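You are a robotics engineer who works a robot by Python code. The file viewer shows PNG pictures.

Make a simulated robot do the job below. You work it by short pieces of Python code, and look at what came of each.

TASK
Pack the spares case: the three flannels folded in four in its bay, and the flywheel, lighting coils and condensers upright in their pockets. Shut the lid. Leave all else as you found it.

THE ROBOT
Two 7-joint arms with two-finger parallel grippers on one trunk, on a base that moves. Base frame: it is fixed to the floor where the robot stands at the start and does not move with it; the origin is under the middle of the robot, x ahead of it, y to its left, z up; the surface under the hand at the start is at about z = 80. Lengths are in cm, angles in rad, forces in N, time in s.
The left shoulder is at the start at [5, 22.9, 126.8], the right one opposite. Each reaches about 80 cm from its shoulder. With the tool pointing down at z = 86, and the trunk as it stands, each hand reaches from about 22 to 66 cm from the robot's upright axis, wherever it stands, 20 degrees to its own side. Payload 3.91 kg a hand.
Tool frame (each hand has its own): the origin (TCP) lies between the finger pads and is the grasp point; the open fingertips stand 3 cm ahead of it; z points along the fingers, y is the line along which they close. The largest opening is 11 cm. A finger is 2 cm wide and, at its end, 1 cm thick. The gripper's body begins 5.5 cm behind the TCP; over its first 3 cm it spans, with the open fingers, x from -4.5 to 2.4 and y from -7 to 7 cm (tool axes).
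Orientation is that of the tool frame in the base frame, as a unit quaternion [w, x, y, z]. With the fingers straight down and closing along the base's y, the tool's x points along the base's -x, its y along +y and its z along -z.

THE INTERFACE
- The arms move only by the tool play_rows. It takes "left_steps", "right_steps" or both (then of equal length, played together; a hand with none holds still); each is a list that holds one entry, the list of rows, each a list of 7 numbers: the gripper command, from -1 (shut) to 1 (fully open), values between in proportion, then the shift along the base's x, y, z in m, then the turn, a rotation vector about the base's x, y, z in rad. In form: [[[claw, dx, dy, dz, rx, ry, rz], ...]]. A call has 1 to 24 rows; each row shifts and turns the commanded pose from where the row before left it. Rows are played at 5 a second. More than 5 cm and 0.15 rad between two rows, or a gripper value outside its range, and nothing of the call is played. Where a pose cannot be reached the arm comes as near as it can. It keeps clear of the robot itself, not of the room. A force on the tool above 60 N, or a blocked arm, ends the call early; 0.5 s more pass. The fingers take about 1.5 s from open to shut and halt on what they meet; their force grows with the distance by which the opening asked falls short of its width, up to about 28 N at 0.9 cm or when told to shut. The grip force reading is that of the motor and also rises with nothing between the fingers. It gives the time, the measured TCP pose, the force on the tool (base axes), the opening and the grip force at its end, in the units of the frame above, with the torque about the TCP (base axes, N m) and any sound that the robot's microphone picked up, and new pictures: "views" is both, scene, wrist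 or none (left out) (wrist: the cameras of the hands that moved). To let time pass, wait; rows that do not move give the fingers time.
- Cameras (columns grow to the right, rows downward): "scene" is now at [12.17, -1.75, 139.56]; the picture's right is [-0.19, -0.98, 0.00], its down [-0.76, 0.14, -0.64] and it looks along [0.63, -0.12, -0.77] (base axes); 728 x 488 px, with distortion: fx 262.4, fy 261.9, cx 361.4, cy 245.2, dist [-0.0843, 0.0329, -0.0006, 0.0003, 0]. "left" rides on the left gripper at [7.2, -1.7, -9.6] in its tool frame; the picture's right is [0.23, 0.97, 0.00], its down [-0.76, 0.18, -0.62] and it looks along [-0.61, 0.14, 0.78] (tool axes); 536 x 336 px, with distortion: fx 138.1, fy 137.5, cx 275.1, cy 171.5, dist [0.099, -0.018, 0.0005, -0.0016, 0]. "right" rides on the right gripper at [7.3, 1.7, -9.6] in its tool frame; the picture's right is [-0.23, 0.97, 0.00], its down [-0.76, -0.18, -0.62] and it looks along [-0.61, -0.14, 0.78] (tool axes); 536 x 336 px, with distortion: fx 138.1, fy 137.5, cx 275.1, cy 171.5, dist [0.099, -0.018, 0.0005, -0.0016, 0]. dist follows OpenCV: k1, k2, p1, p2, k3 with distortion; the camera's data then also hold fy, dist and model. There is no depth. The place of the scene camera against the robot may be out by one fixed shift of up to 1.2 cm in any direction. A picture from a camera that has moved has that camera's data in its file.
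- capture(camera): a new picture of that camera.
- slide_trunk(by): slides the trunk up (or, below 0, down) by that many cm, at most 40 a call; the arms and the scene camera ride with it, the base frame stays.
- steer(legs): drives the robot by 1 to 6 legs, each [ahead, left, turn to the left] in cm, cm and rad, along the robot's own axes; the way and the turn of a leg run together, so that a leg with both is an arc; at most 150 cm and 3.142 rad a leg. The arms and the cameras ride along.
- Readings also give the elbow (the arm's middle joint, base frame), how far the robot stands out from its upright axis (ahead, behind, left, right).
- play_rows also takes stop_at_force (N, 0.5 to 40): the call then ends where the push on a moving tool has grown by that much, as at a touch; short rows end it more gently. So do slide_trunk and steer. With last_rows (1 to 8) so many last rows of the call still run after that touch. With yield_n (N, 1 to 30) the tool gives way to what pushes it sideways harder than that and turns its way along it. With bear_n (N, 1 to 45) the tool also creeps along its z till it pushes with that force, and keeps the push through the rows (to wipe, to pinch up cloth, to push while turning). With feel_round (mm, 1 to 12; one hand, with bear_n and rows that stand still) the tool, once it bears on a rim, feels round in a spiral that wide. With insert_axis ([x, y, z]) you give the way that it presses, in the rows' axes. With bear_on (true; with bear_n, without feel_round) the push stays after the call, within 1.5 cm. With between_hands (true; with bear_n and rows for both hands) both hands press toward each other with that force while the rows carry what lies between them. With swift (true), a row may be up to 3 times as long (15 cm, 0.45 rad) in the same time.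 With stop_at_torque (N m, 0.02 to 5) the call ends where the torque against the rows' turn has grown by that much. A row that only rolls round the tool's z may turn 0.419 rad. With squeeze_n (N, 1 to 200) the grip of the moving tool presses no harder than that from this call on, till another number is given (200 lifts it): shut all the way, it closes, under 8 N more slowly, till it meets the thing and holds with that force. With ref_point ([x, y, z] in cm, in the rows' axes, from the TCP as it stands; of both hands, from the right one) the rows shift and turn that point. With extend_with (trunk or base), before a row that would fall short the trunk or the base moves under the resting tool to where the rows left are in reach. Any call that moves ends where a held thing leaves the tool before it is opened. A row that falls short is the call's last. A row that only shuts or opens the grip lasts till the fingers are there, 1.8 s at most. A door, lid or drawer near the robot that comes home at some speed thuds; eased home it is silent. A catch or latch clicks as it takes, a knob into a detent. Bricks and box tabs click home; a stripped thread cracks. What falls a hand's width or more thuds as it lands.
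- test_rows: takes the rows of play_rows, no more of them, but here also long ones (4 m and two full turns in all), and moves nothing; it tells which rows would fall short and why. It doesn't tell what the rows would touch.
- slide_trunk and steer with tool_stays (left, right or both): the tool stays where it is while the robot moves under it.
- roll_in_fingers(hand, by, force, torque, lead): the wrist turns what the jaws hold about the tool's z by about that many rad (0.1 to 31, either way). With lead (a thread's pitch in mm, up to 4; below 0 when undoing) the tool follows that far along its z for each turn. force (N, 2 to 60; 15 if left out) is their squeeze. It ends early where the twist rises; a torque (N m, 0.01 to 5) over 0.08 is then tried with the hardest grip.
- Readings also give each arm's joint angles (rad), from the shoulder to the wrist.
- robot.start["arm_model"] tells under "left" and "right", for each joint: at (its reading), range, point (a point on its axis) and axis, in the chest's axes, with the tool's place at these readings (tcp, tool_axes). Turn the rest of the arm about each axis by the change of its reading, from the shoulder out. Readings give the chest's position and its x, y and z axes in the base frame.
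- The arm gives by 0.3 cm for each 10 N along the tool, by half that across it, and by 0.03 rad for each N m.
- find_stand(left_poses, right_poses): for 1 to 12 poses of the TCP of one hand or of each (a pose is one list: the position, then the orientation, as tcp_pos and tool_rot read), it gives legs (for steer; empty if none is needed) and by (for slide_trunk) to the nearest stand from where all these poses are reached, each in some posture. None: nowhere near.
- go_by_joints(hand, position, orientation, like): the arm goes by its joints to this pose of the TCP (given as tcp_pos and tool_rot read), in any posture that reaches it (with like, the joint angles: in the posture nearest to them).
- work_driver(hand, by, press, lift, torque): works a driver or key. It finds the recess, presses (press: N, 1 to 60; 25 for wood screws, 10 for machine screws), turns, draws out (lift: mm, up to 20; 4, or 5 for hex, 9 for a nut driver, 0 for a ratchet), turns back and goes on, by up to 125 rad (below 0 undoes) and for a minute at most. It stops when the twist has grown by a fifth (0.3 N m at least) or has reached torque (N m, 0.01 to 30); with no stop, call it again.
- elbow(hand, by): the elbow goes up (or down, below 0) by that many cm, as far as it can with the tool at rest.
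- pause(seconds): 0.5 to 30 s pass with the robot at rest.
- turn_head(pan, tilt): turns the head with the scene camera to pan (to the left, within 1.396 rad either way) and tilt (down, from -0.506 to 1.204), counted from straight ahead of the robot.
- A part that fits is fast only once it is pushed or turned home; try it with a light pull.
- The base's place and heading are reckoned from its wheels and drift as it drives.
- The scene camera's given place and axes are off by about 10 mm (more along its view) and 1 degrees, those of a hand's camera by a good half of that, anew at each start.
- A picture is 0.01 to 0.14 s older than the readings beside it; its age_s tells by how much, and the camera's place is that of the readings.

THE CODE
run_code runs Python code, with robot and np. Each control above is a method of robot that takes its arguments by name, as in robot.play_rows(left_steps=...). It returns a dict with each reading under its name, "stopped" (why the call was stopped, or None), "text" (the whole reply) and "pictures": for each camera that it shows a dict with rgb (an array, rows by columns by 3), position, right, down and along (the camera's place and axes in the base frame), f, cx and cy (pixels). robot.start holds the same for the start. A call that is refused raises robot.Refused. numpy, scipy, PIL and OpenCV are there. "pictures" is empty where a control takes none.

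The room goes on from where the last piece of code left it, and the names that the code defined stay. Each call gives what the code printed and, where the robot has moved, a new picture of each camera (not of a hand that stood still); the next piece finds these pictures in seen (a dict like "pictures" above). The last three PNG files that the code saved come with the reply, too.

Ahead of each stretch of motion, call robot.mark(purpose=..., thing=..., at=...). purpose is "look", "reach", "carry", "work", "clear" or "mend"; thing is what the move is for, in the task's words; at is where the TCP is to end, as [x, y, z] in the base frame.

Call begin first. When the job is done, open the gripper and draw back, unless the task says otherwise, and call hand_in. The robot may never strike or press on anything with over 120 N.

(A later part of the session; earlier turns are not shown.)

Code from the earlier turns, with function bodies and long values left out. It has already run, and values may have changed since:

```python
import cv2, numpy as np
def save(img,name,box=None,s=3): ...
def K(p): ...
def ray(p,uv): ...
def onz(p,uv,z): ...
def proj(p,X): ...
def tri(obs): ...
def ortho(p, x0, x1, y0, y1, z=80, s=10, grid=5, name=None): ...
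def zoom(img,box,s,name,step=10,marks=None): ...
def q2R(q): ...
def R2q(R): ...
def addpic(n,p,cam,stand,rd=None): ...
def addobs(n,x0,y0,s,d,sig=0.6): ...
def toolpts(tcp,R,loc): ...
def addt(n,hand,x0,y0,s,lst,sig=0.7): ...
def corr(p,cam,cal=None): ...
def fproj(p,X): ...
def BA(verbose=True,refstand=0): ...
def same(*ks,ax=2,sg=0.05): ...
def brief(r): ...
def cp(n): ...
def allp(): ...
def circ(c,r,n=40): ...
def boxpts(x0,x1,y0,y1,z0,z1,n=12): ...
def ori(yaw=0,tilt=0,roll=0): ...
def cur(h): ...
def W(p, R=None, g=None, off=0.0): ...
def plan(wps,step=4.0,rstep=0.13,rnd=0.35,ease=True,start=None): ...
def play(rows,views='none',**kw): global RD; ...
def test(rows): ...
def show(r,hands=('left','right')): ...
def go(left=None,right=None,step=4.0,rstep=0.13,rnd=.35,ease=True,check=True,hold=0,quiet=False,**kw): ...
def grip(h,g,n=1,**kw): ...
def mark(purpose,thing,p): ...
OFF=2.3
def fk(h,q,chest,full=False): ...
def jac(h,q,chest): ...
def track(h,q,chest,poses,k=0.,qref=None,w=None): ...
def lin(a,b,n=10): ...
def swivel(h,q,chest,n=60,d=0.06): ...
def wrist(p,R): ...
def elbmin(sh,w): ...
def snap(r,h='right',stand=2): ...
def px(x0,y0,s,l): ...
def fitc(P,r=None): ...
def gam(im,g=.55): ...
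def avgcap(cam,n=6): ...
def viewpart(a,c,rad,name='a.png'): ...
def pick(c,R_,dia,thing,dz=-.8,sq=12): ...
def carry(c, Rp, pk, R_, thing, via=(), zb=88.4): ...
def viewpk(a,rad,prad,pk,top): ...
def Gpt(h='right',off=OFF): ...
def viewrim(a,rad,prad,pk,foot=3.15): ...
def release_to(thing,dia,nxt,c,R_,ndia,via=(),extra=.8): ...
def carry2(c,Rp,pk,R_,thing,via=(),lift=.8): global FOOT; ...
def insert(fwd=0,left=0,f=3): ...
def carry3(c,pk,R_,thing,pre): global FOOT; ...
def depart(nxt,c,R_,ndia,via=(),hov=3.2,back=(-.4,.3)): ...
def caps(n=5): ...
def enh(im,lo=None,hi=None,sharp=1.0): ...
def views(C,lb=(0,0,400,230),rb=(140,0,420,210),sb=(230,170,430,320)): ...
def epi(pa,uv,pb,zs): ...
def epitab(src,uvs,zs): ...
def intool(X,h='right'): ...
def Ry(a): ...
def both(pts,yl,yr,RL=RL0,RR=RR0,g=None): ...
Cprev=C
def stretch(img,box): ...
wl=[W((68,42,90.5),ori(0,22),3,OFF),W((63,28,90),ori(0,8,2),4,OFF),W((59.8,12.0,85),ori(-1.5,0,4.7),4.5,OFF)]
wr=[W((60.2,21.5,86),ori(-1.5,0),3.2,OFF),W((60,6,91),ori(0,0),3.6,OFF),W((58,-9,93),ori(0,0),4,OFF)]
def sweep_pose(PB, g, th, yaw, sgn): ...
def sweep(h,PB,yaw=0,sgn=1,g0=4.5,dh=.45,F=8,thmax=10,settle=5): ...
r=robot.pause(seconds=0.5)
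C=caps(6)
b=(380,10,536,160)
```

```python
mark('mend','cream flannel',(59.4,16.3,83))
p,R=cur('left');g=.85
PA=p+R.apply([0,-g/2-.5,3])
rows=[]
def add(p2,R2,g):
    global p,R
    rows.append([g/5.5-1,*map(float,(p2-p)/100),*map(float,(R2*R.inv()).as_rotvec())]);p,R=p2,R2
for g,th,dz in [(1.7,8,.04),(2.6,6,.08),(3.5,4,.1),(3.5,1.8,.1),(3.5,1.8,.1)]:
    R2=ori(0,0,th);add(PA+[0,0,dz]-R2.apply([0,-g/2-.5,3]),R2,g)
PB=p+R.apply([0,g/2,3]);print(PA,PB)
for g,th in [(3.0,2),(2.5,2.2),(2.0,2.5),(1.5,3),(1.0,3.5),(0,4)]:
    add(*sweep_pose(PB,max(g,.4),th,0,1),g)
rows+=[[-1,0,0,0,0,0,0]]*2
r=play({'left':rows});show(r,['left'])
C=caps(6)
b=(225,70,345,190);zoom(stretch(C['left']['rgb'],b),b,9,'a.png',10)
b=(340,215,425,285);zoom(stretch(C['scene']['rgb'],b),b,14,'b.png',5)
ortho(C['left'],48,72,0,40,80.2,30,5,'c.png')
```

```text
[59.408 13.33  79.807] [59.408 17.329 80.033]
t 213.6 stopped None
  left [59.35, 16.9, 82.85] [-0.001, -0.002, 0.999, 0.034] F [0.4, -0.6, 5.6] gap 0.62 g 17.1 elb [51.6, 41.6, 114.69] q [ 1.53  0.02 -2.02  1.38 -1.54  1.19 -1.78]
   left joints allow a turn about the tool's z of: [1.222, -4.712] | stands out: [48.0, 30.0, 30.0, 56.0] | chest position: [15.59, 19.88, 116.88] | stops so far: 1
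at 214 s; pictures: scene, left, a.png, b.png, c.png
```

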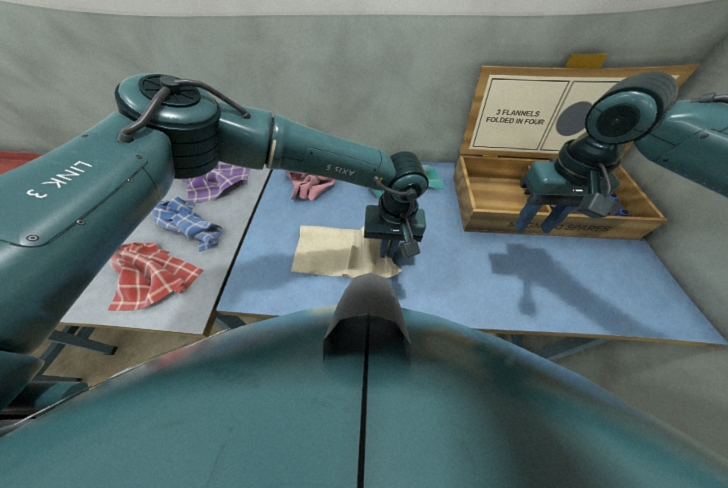

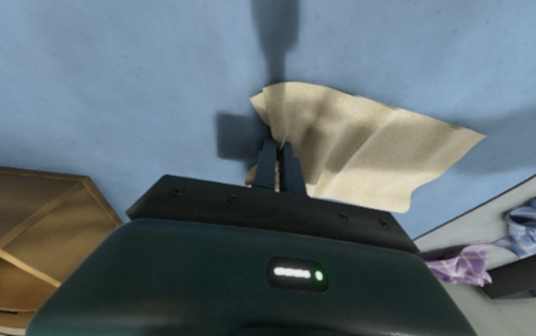

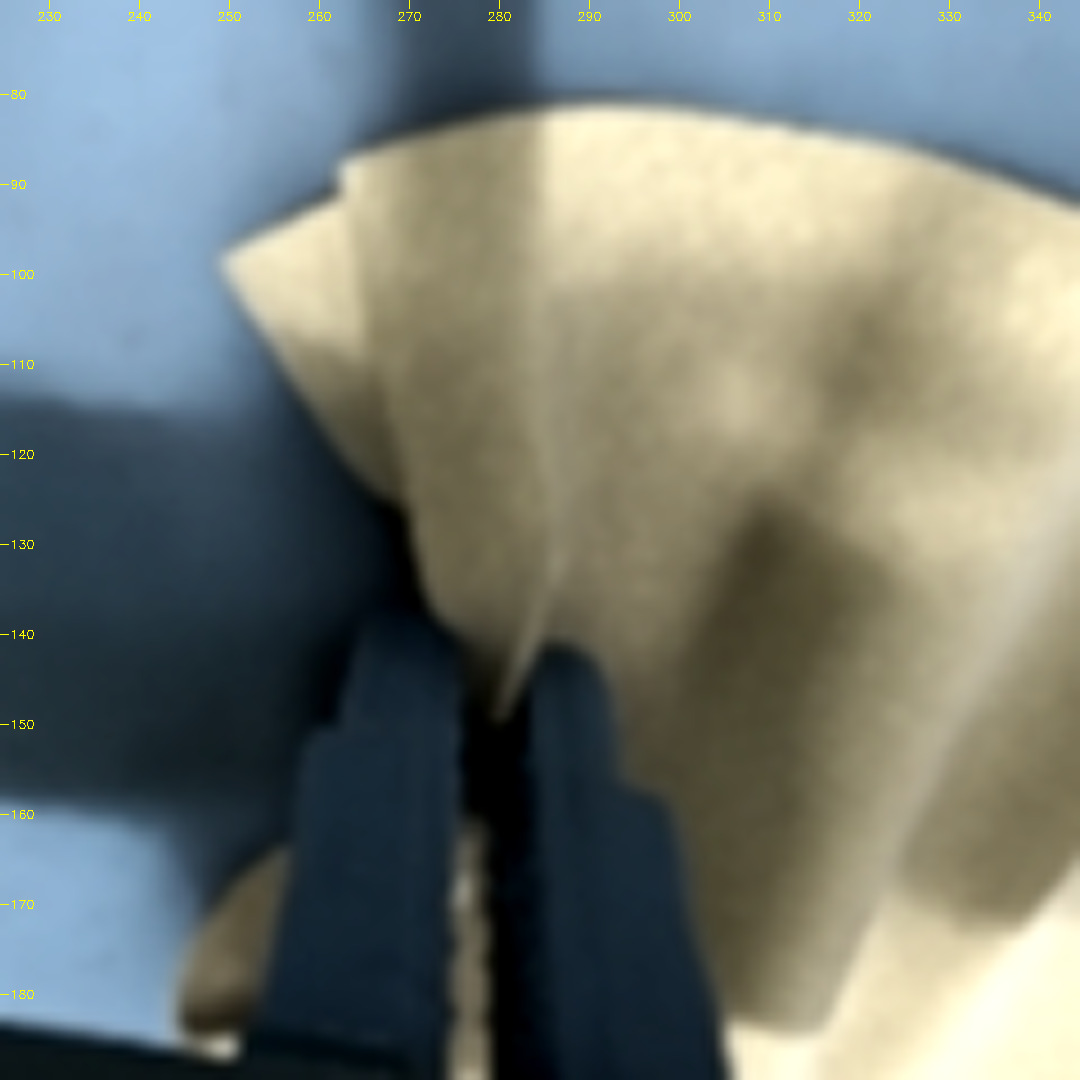

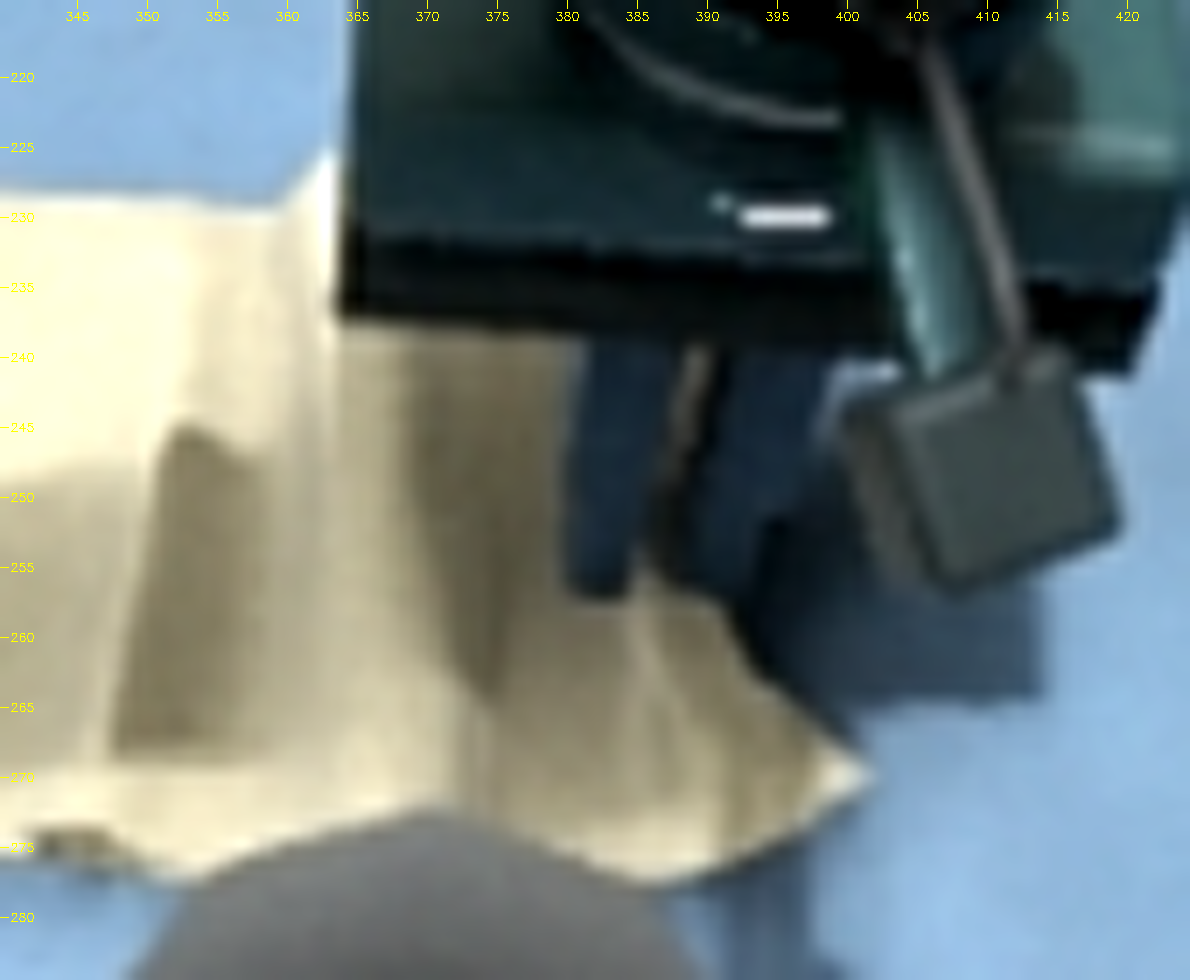

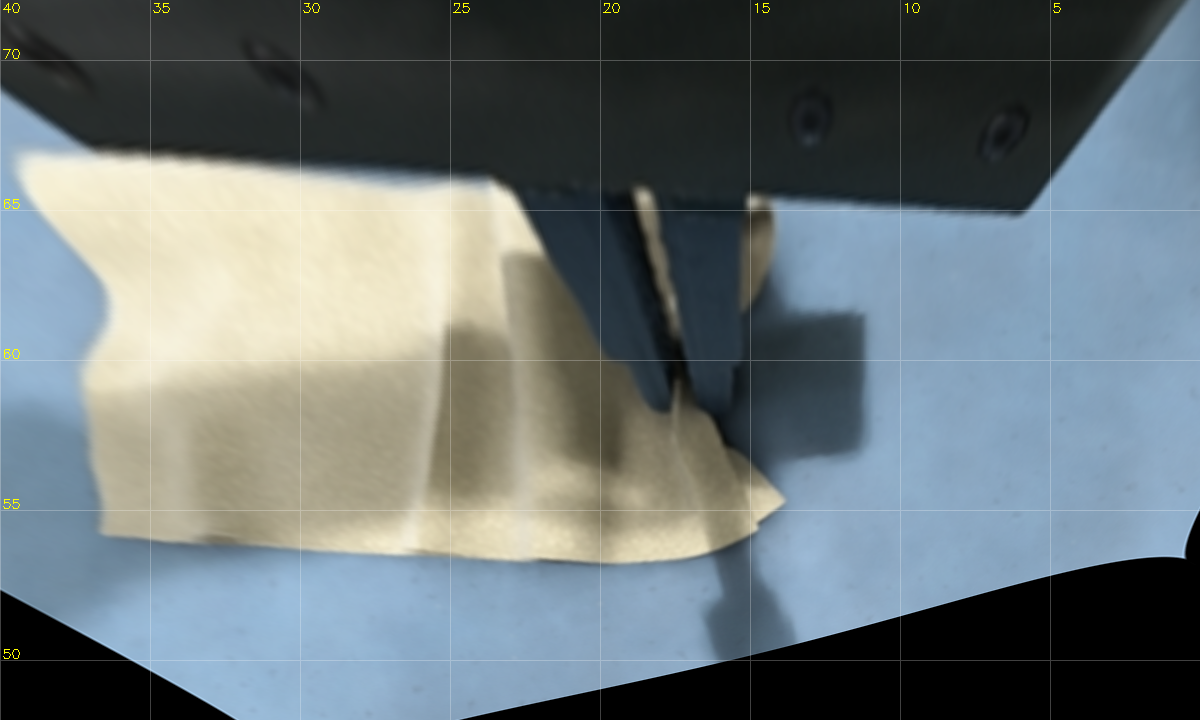

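```python
mark('work','cream flannel',(59.5,23.5,94))
r=go(left=[W((59.4,17.6,85),ori(0,0,2),None,3),W((59.6,23.5,91),ori(0,0,0),None,3)],step=[1.3,1.6],hold=2)
C=caps(4)
b=(180,30,500,220);zoom(enh(C['left']['rgb'],sharp=.5),b,4,'a.png',20)
b=(280,170,430,290);zoom(enh(C['scene']['rgb'],sharp=.5),b,8,'b.png',10)
b=(380,0,536,160);zoom(enh(C['right']['rgb'],sharp=.5),b,7,'c.png',10)
```

```text
t 216.3 stopped None
  left [59.69, 23.59, 93.87] [-0.003, 0.0, 1.0, 0.003] F [0.6, 0.1, 1.0] gap 0.49 g 28.1 elb [50.41, 50.8, 121.09] q [ 1.74  0.32 -1.9   1.67 -1.43  1.29 -1.84]
   left joints allow a turn about the tool's z of: [1.047, -5.061] | stands out: [48.0, 30.0, 37.0, 56.0] | chest position: [15.62, 19.89, 116.88] | stops so far: 1
at 216 s; pictures: scene, left, a.png, b.png, c.png
```

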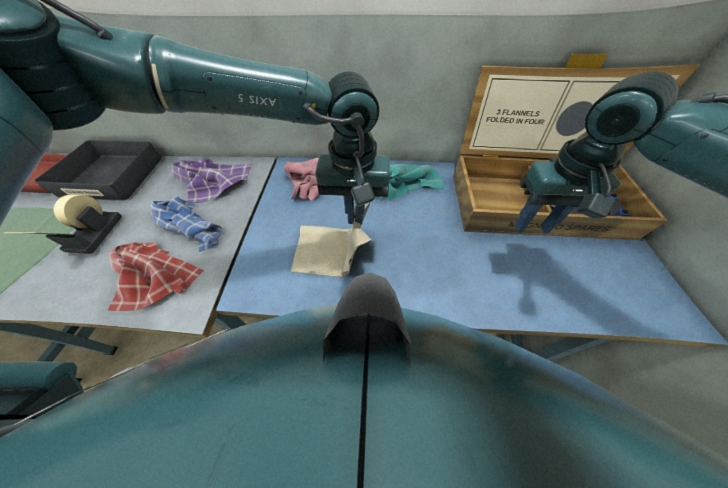

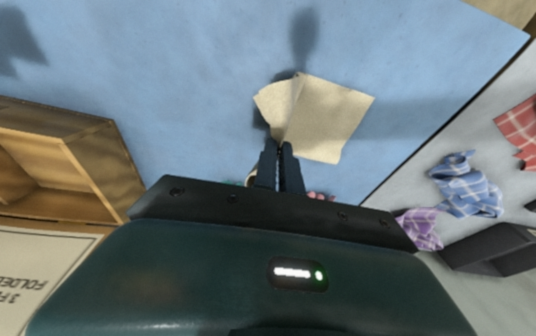

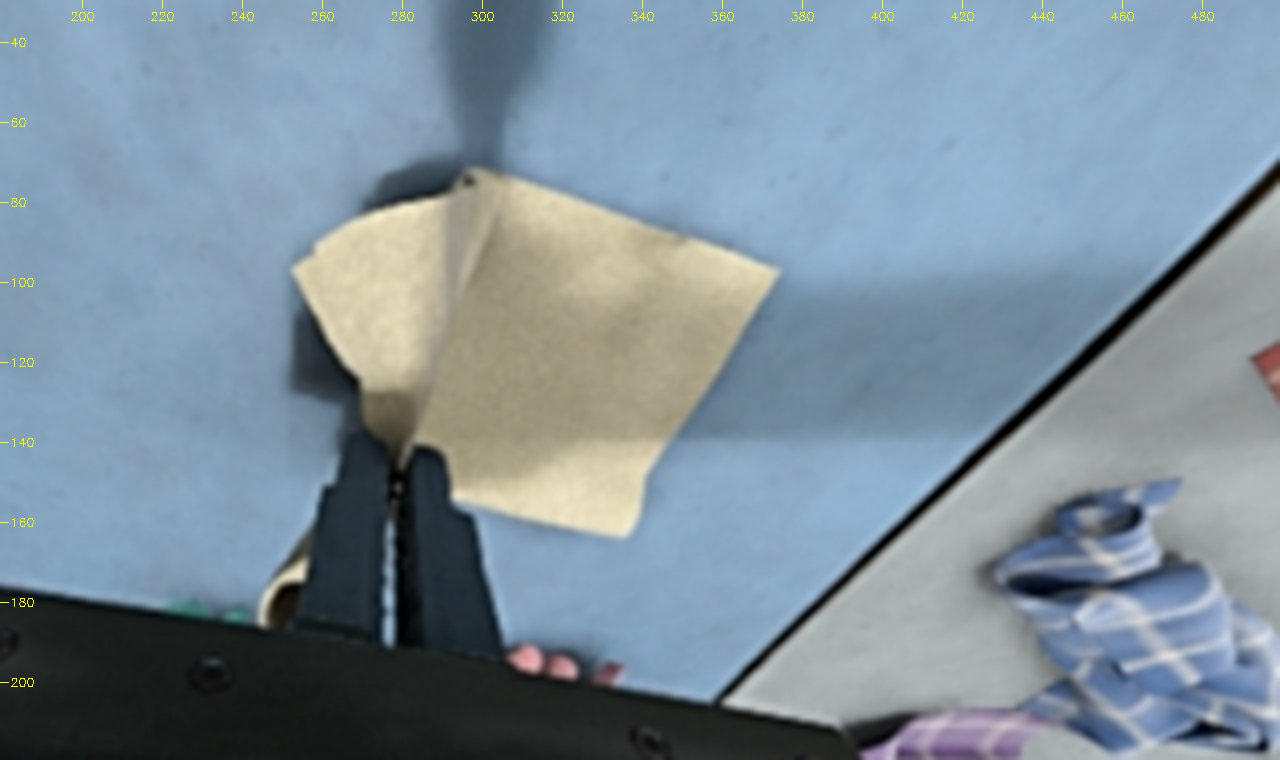

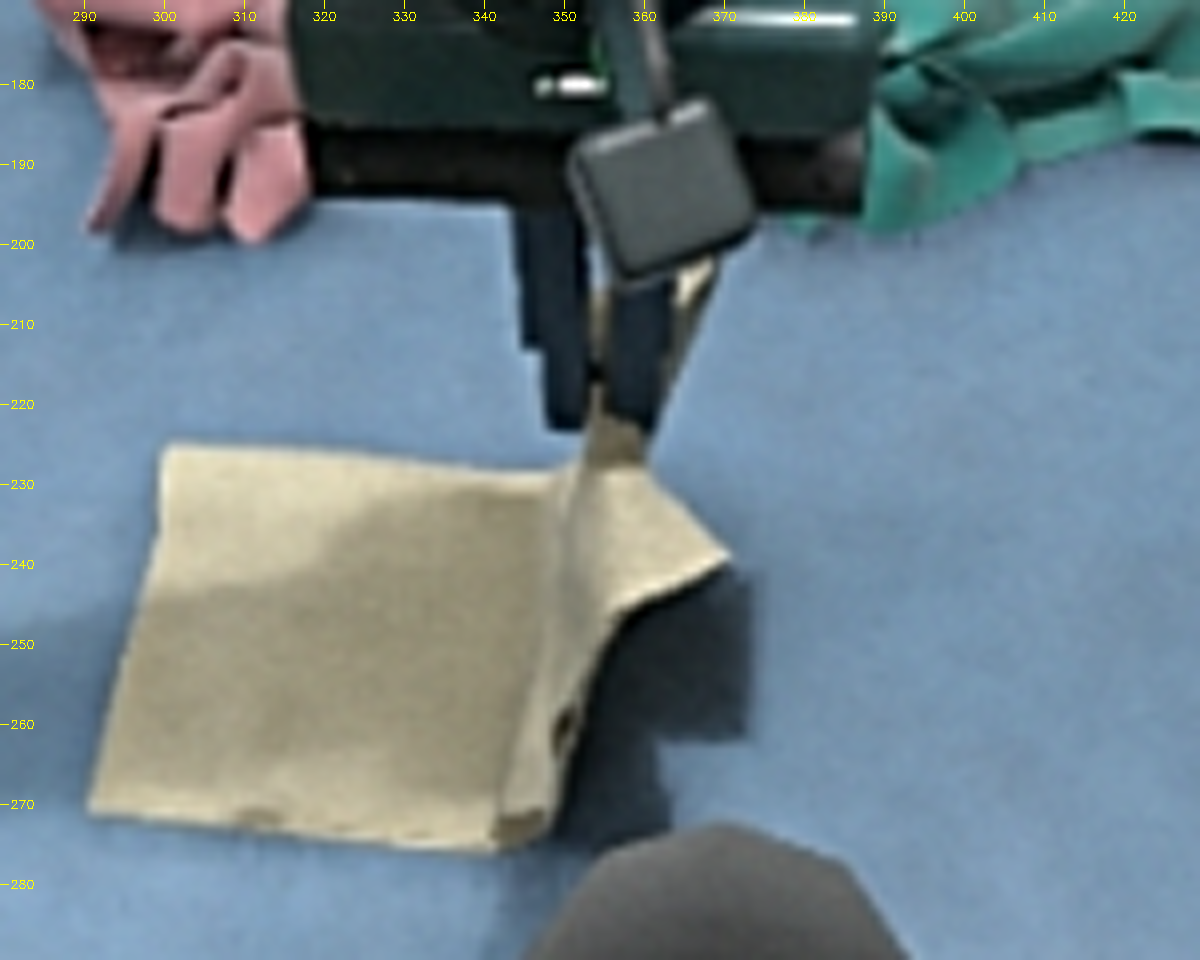

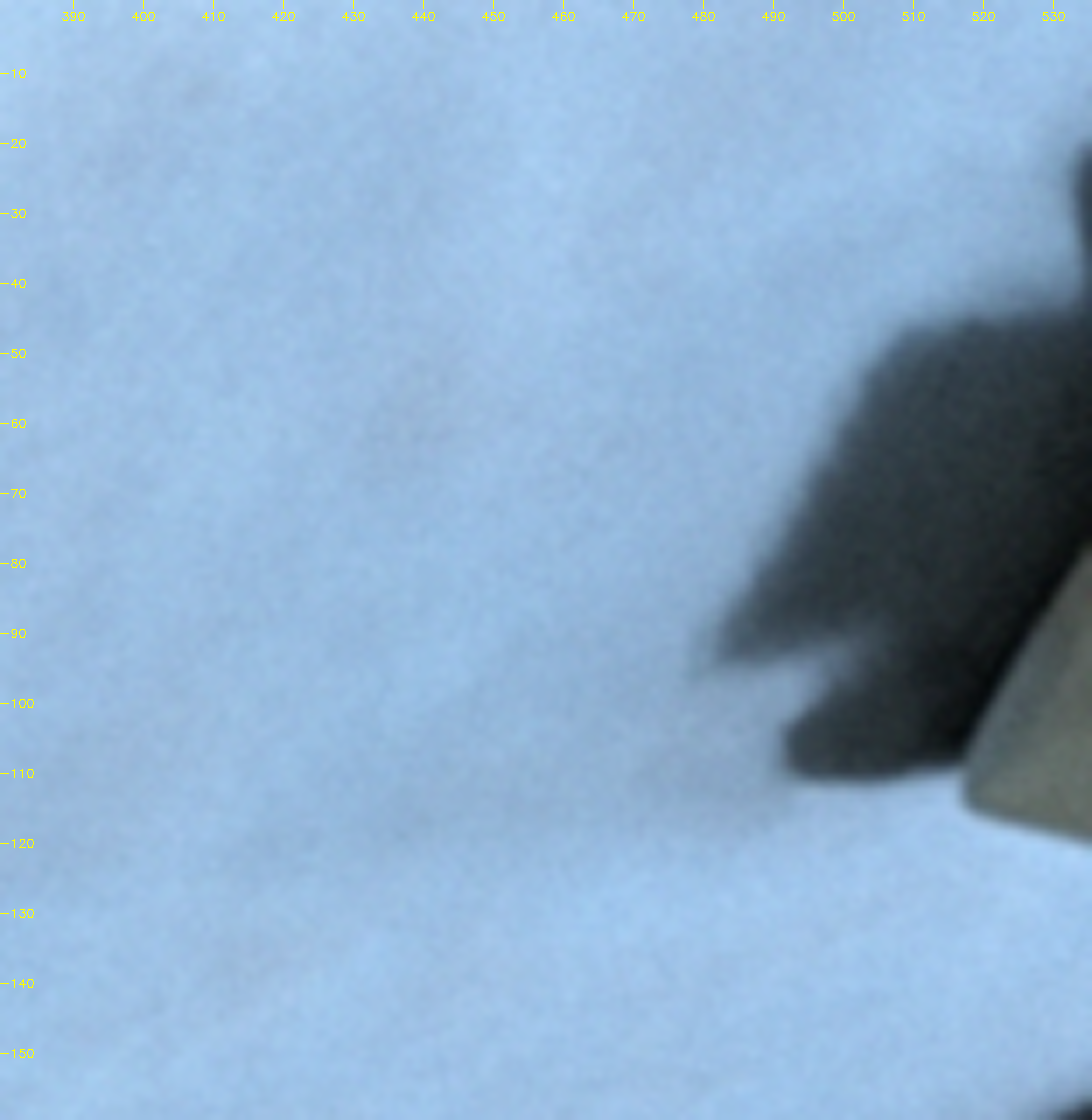

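```python
a,b=onz(C['scene'],(290.7,270.7),80.1),onz(C['scene'],(300,225),80.6);print(a,b,onz(C['left'],(375,97),80.1))
mark('work','cream flannel',(59.8,35.4,84.3))
r=go(left=[W((59.7,27,90.2),ori(0,0,-12),None,3),W((59.8,32,85),ori(-1,0,-32),None,3),W((59.8,33.6,82.0),ori(-1,0,-40),None,3)],step=[1.6,1.6,1.2],hold=1)
C=caps(4)
b=(160,20,420,210);zoom(enh(C['left']['rgb'],sharp=.5),b,5,'a.png',20)
b=(260,190,400,290);zoom(enh(C['scene']['rgb'],sharp=.5),b,9,'b.png',10)
```

```text
[53.945 37.533 80.1  ] [66.329 37.73  80.6  ] [54.132 37.228 80.1  ]
t 219.3 stopped None
  left [59.78, 35.56, 84.27] [-0.001, 0.009, 0.94, -0.342] F [0.3, 0.0, 1.5] gap 0.46 g 28.3 elb [39.6, 66.6, 110.4] q [ 1.26  0.94 -1.73  1.69 -1.13  0.78 -2.75]
   left joints allow a turn about the tool's z of: [0.175, -6.283] | stands out: [49.0, 30.0, 53.0, 56.0] | chest position: [15.63, 19.89, 116.86] | stops so far: 1
at 219 s; pictures: scene, left, a.png, b.png
```

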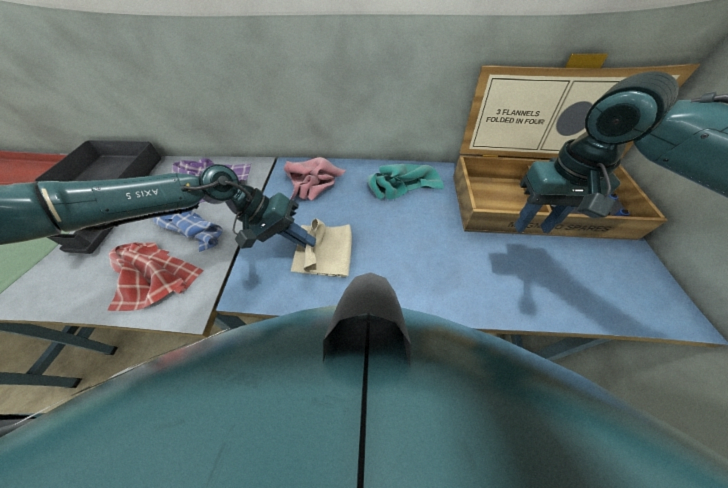

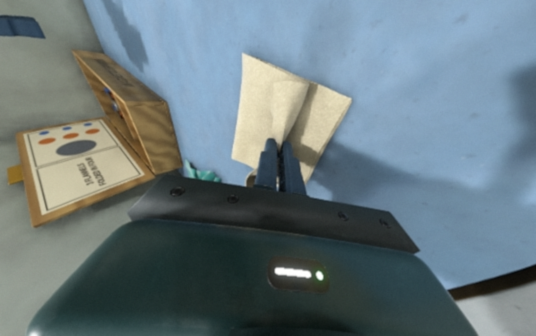

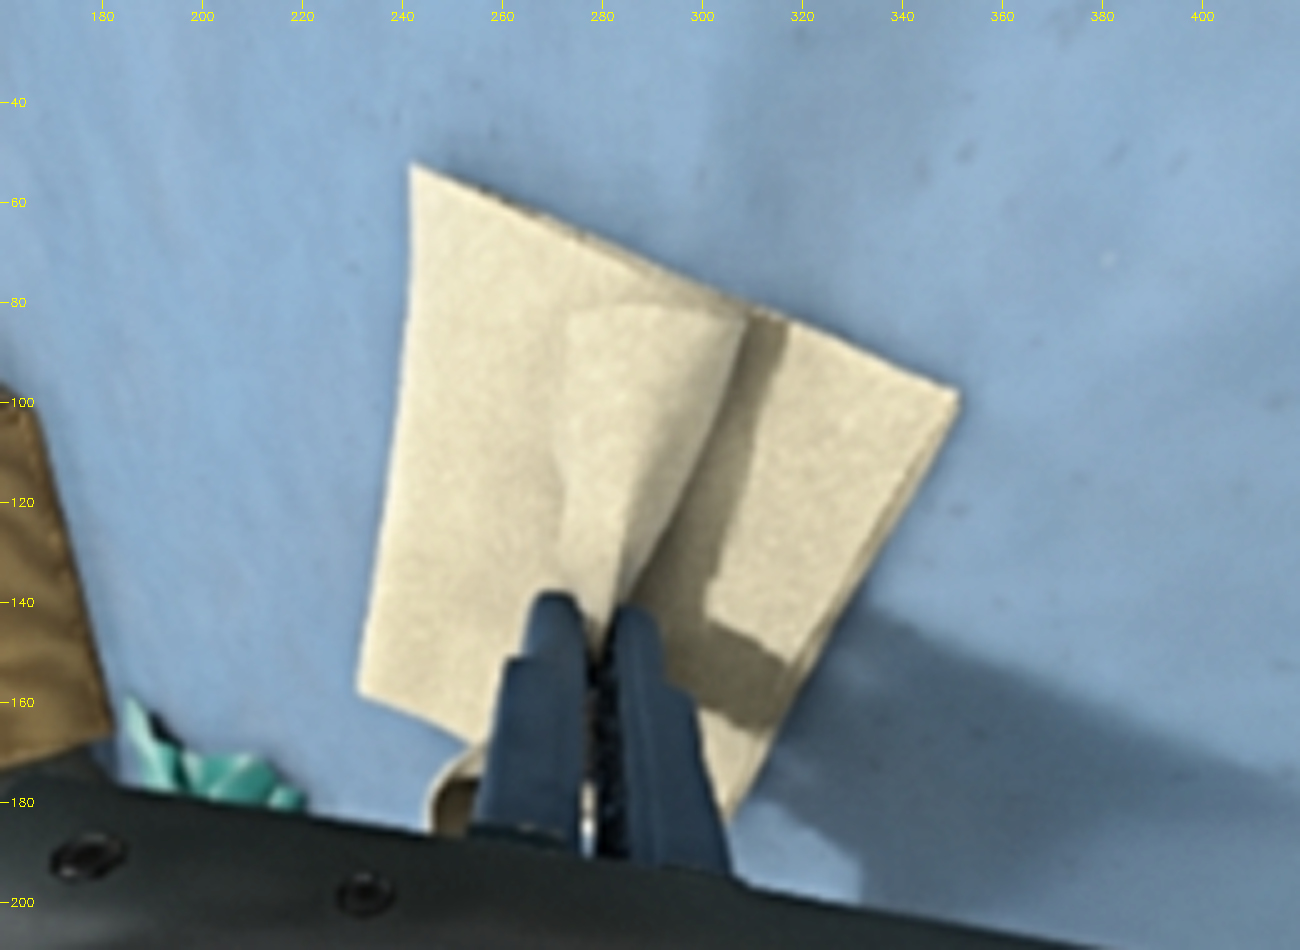

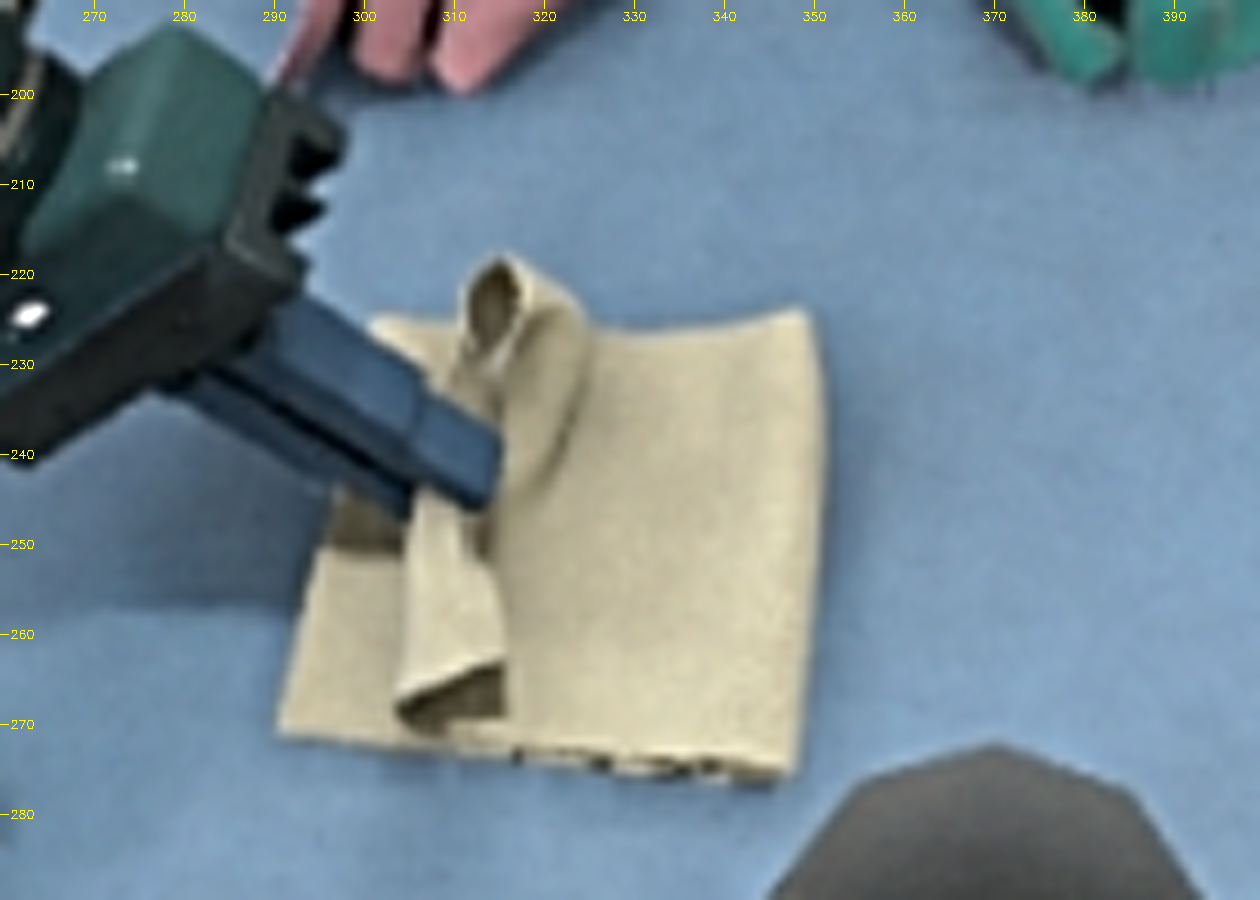

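```python
mark('clear','cream flannel',(59.8,42,87))
Rl=cur('left')[1];t=Gpt('left',3)
r=go(left=[W(t+[0,.1,.35],Rl,1.6,3)],quiet=True,hold=1)
r=go(left=[W(t+[0,3.5,.8],Rl,1.6,3),W(t+[0.3,6.5,3],Rl,2,3)],step=1.4,hold=2)
C=caps(4)
b=(160,20,420,210);zoom(enh(C['left']['rgb'],sharp=.5),b,5,'a.png',20)
b=(260,190,400,290);zoom(enh(C['scene']['rgb'],sharp=.5),b,9,'b.png',10)
```

```text
t 222.0 stopped None
  left [60.1, 41.96, 87.28] [-0.001, 0.008, 0.94, -0.342] F [0.2, -0.1, 1.4] gap 1.86 g 0.1 elb [36.38, 69.22, 112.29] q [ 1.3   1.08 -1.7   1.67 -1.02  0.92 -2.89]
   left joints allow a turn about the tool's z of: [0.175, -6.283] | stands out: [49.0, 30.0, 56.0, 56.0] | chest position: [15.63, 19.89, 116.89] | stops so far: 1
at 222 s; pictures: scene, left, a.png, b.png
```

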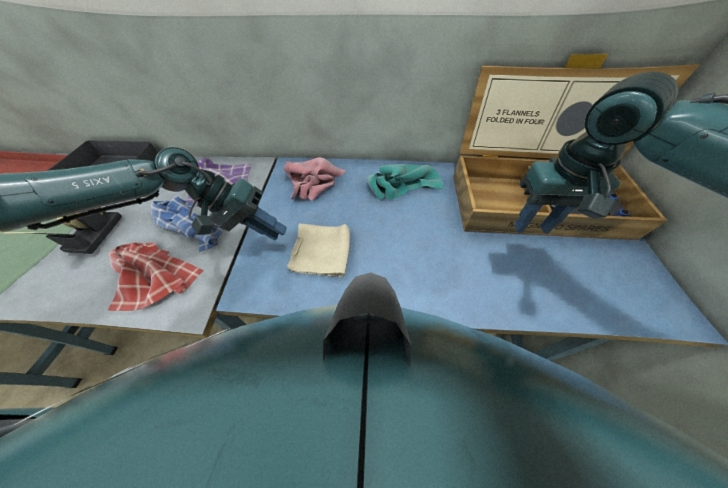

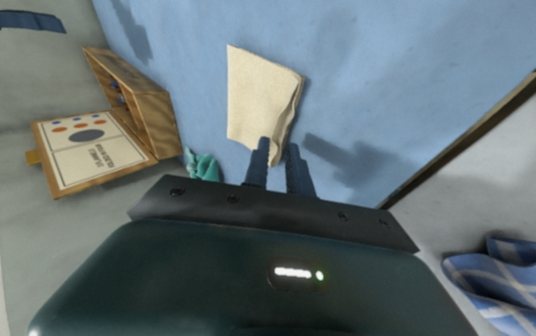

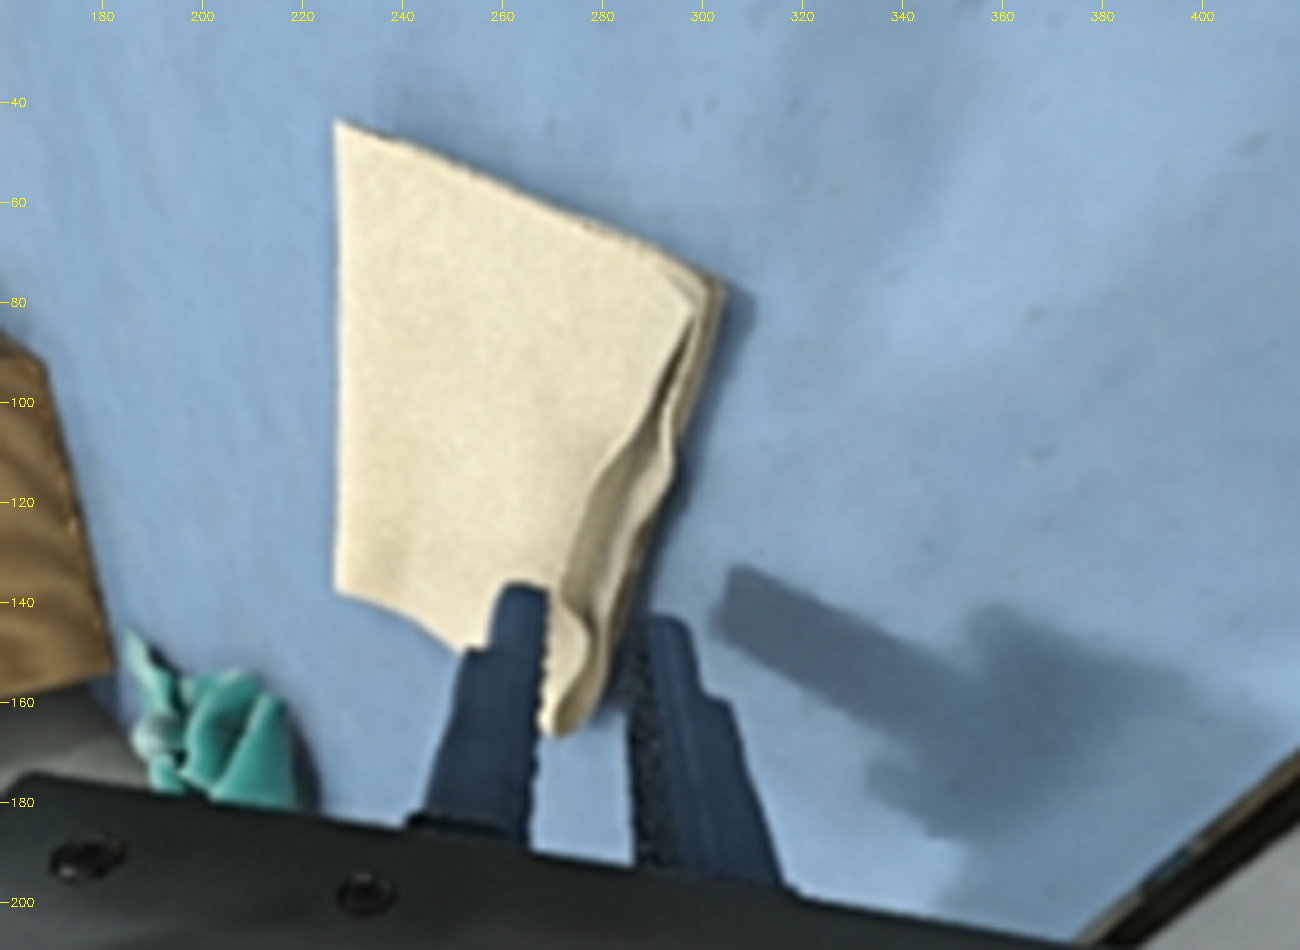

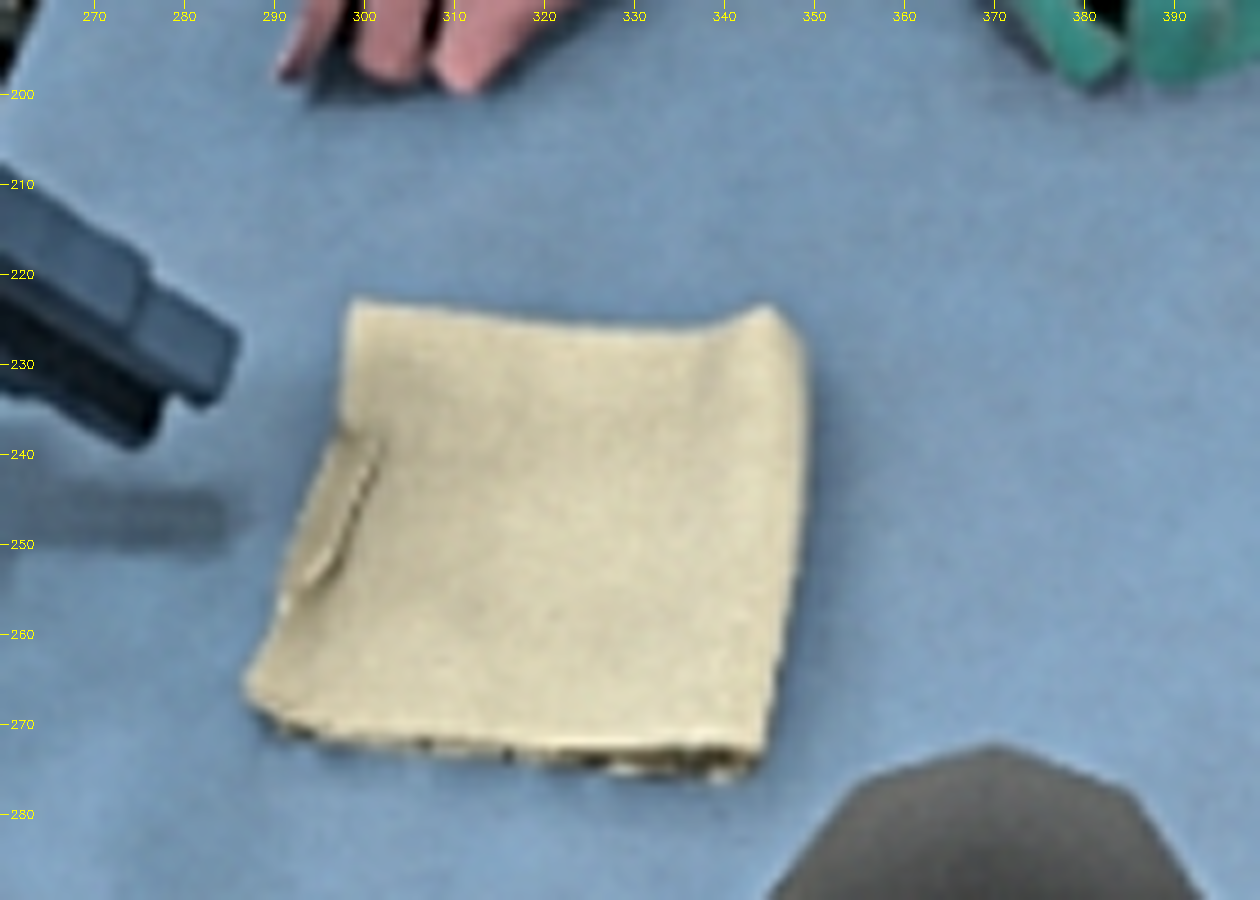

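```python
print('spine',onz(C['scene'],(349.3,235),80.7),onz(C['scene'],(344.3,272),80.5),onz(C['scene'],(347.5,252),80.6))
print('open',onz(C['scene'],(298.5,223),81),onz(C['scene'],(287,265.5),81))
print('pink tip',tri([(C['scene'],(290.8,197.8)),(Cprev['left'],(187,108.5))]))
print('pink 2',tri([(C['scene'],(302,198)),(Cprev['left'],(182,85))]),tri([(C['scene'],(311,199.5)),(Cprev['left'],(179,70))]))
b=(275,150,355,210);zoom(enh(C['scene']['rgb'],sharp=.6),b,16,'a.png',10)
b=(360,155,455,210);zoom(enh(C['scene']['rgb'],sharp=.6),b,14,'b.png',10)
b=(70,0,200,125);zoom(enh(Cprev['left']['rgb'],sharp=.6),b,9,'c.png',10)
```

```text
spine [63.689 25.55  80.7  ] [53.954 25.844 80.5  ] [59.001 25.58  80.6  ]
open [66.629 38.077 81.   ] [54.695 38.291 81.   ]
pink tip (array([74.619, 41.775, 81.285]), [0.18629853359156903, 0.1862985335915869])
pink 2 (array([76.046, 39.236, 80.021]), [0.037217694650428165, 0.03721769465041169]) (array([75.408, 36.789, 80.07 ]), [0.15709921200531463, 0.15709921200532945])
at 222 s; pictures: a.png, b.png, c.png
```

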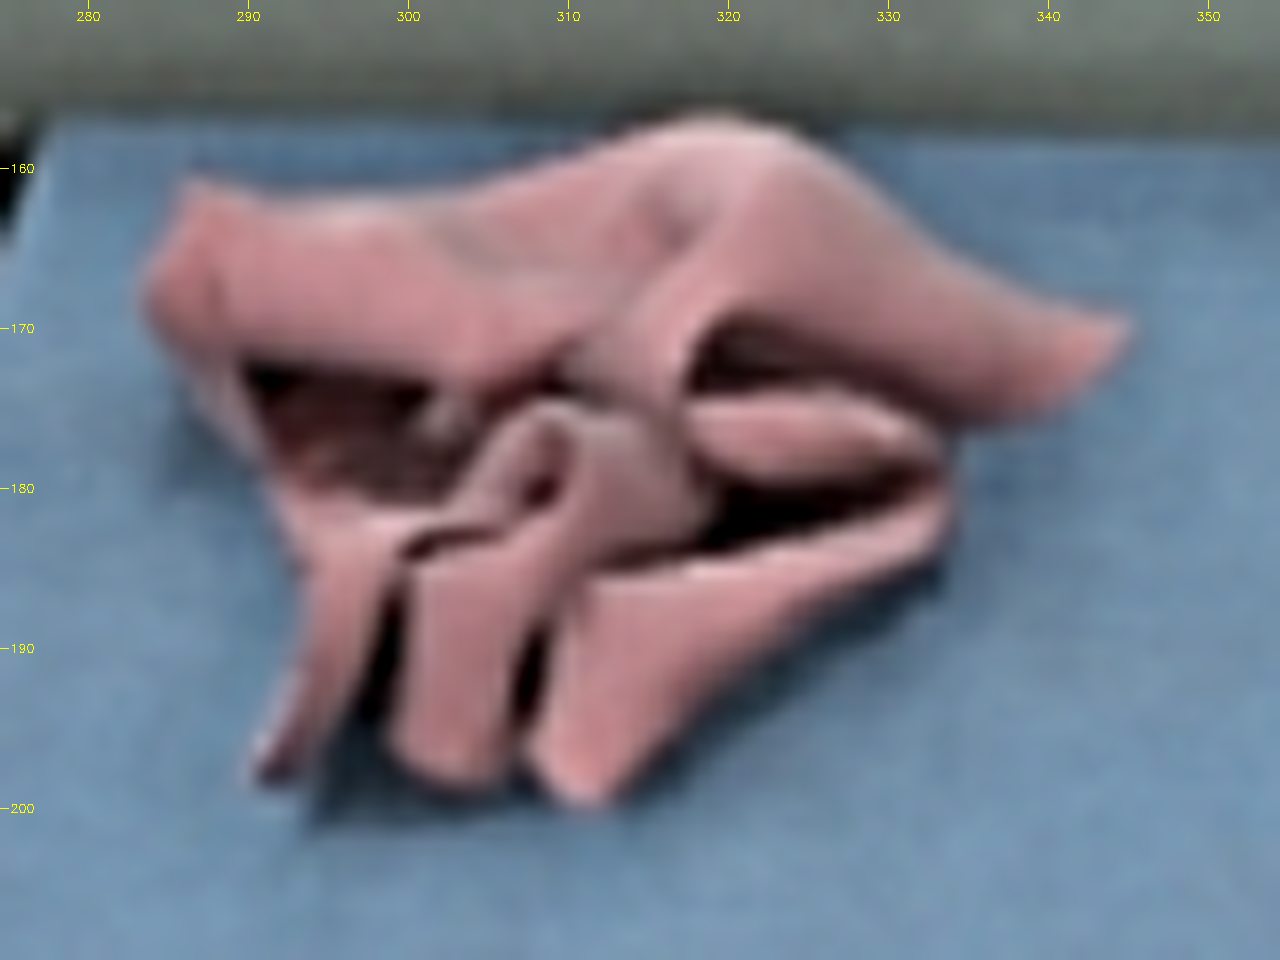

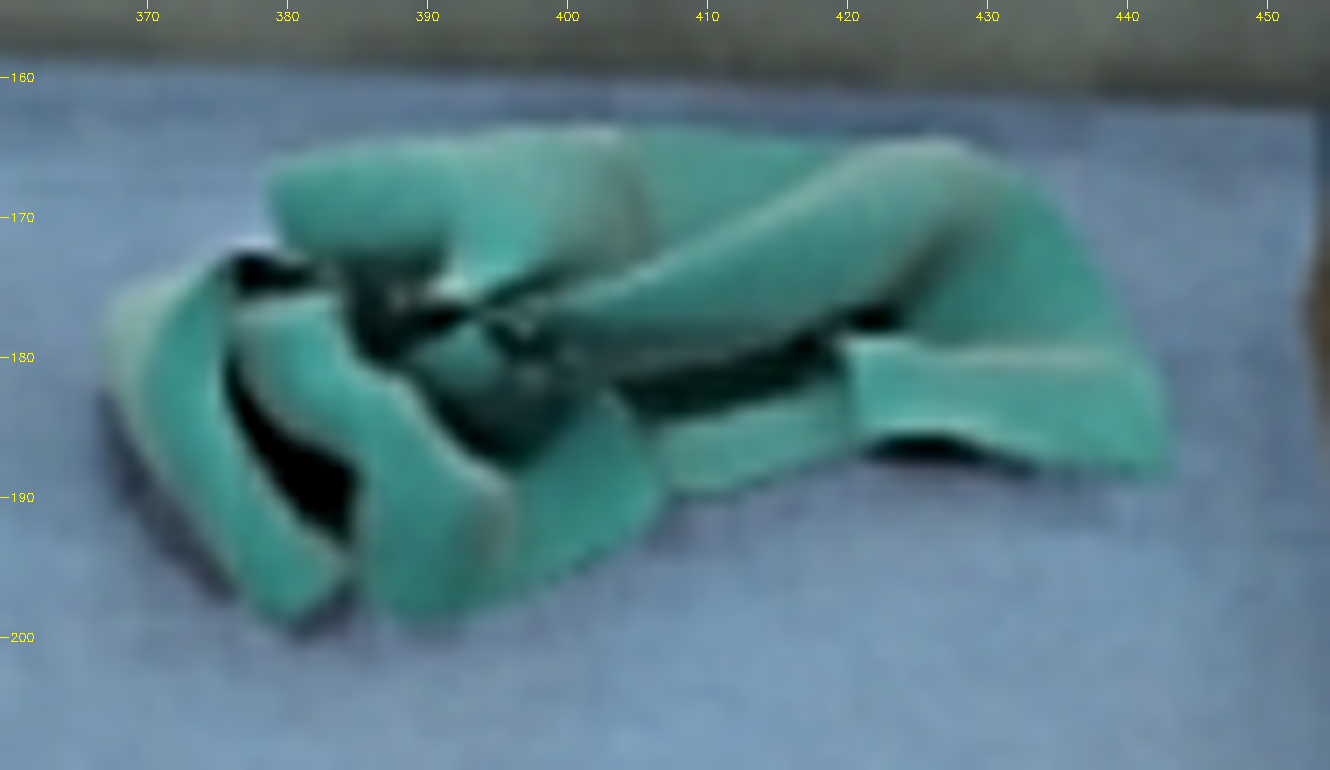

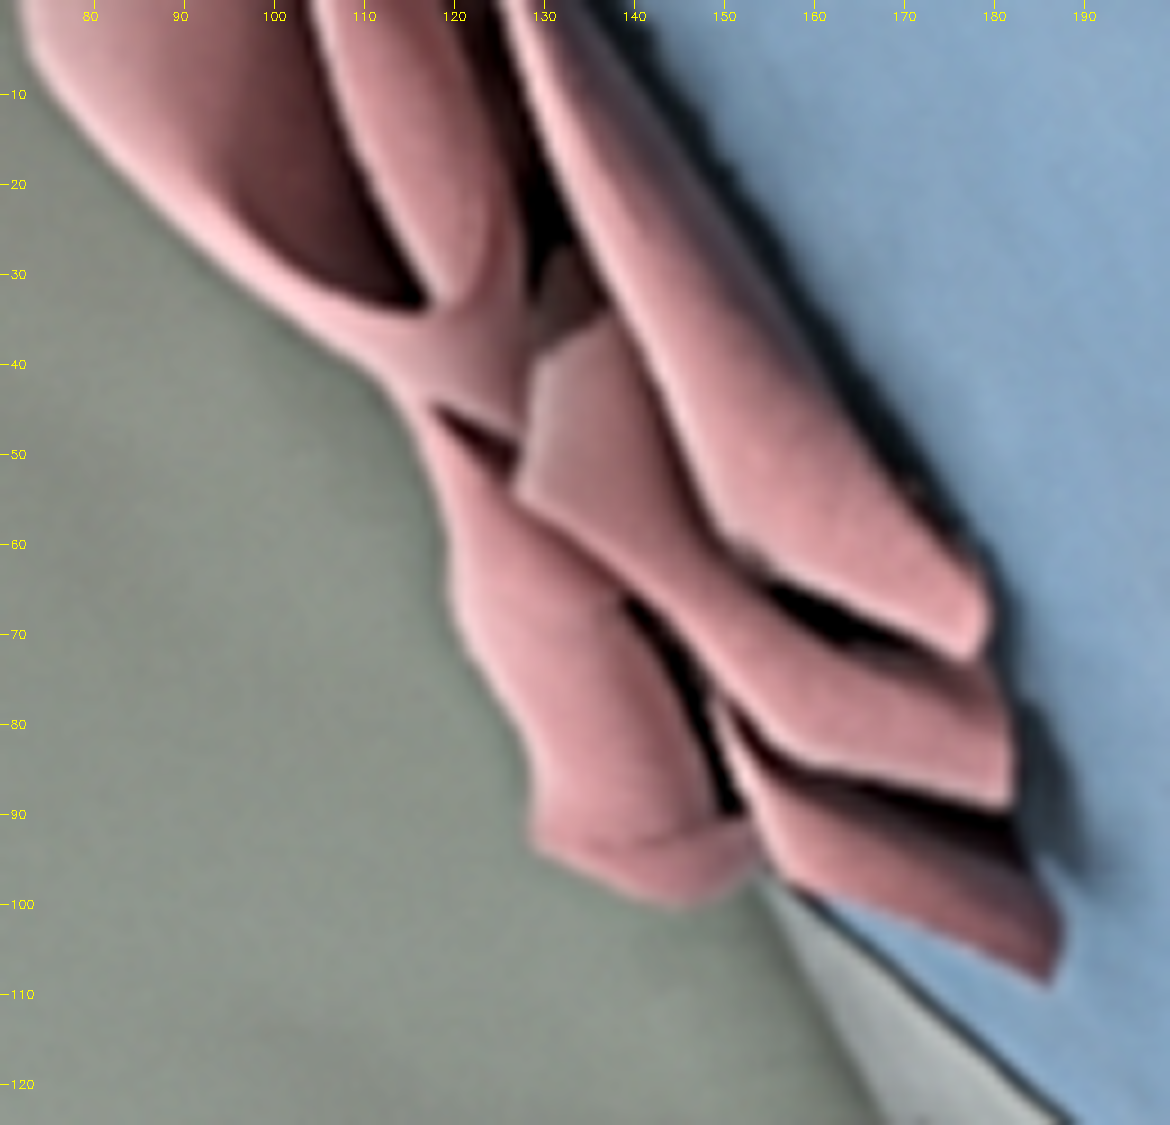

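```python
mark('reach','cream flannel',(59.7,26.7,83.9))
PB=np.array([59.7,29.0,80.95]);p,R=sweep_pose(PB,4.2,4.5,-1,1)
r=go(left=[W((66,43,88),ori(-10,8,-18),2.5,OFF),W((72.5,43.5,86.5),ori(-22,15),2.5,OFF),W((72.5,43.5,86.5),ori(-22,15),2.5,OFF)],
     right=[W((59,12,91.5),ori(0,0,2),4.2),W(p+[0,-.6,3.5],R,4.2),W(p,R,4.2)],step=[4,3.5,1.5])
C=caps(4)
b=(200,70,340,200);zoom(enh(C['left']['rgb'],sharp=.5),b,9,'a.png',10)
b=(190,30,400,200);zoom(enh(C['right']['rgb'],sharp=.5),b,6,'b.png',20)
```

```text
t 225.2 stopped None
  left [71.91, 43.78, 88.73] [0.127, 0.188, 0.974, -0.028] F [0.3, 0.2, 1.1] gap 2.46 g 0.1 elb [44.3, 62.9, 115.81] q [ 1.55  0.77 -1.86  1.48 -1.64  1.03 -2.78]
  right [59.69, 26.68, 83.8] [0.0, 0.011, 0.999, 0.037] F [0.7, -0.4, 0.2] gap 4.13 g 0.1 elb [47.8, -2.4, 101.79] q [ 1.05  0.04 -1.34  1.34  1.04 -1.57  1.24]
   left joints allow a turn about the tool's z of: [0.175, -5.76] | right joints allow a turn about the tool's z of: [2.269, -4.363] | stands out: [60.0, 30.0, 50.0, 30.0] | chest position: [15.63, 19.89, 116.77] | stops so far: 1
at 225 s; pictures: scene, right, left, a.png, b.png
```

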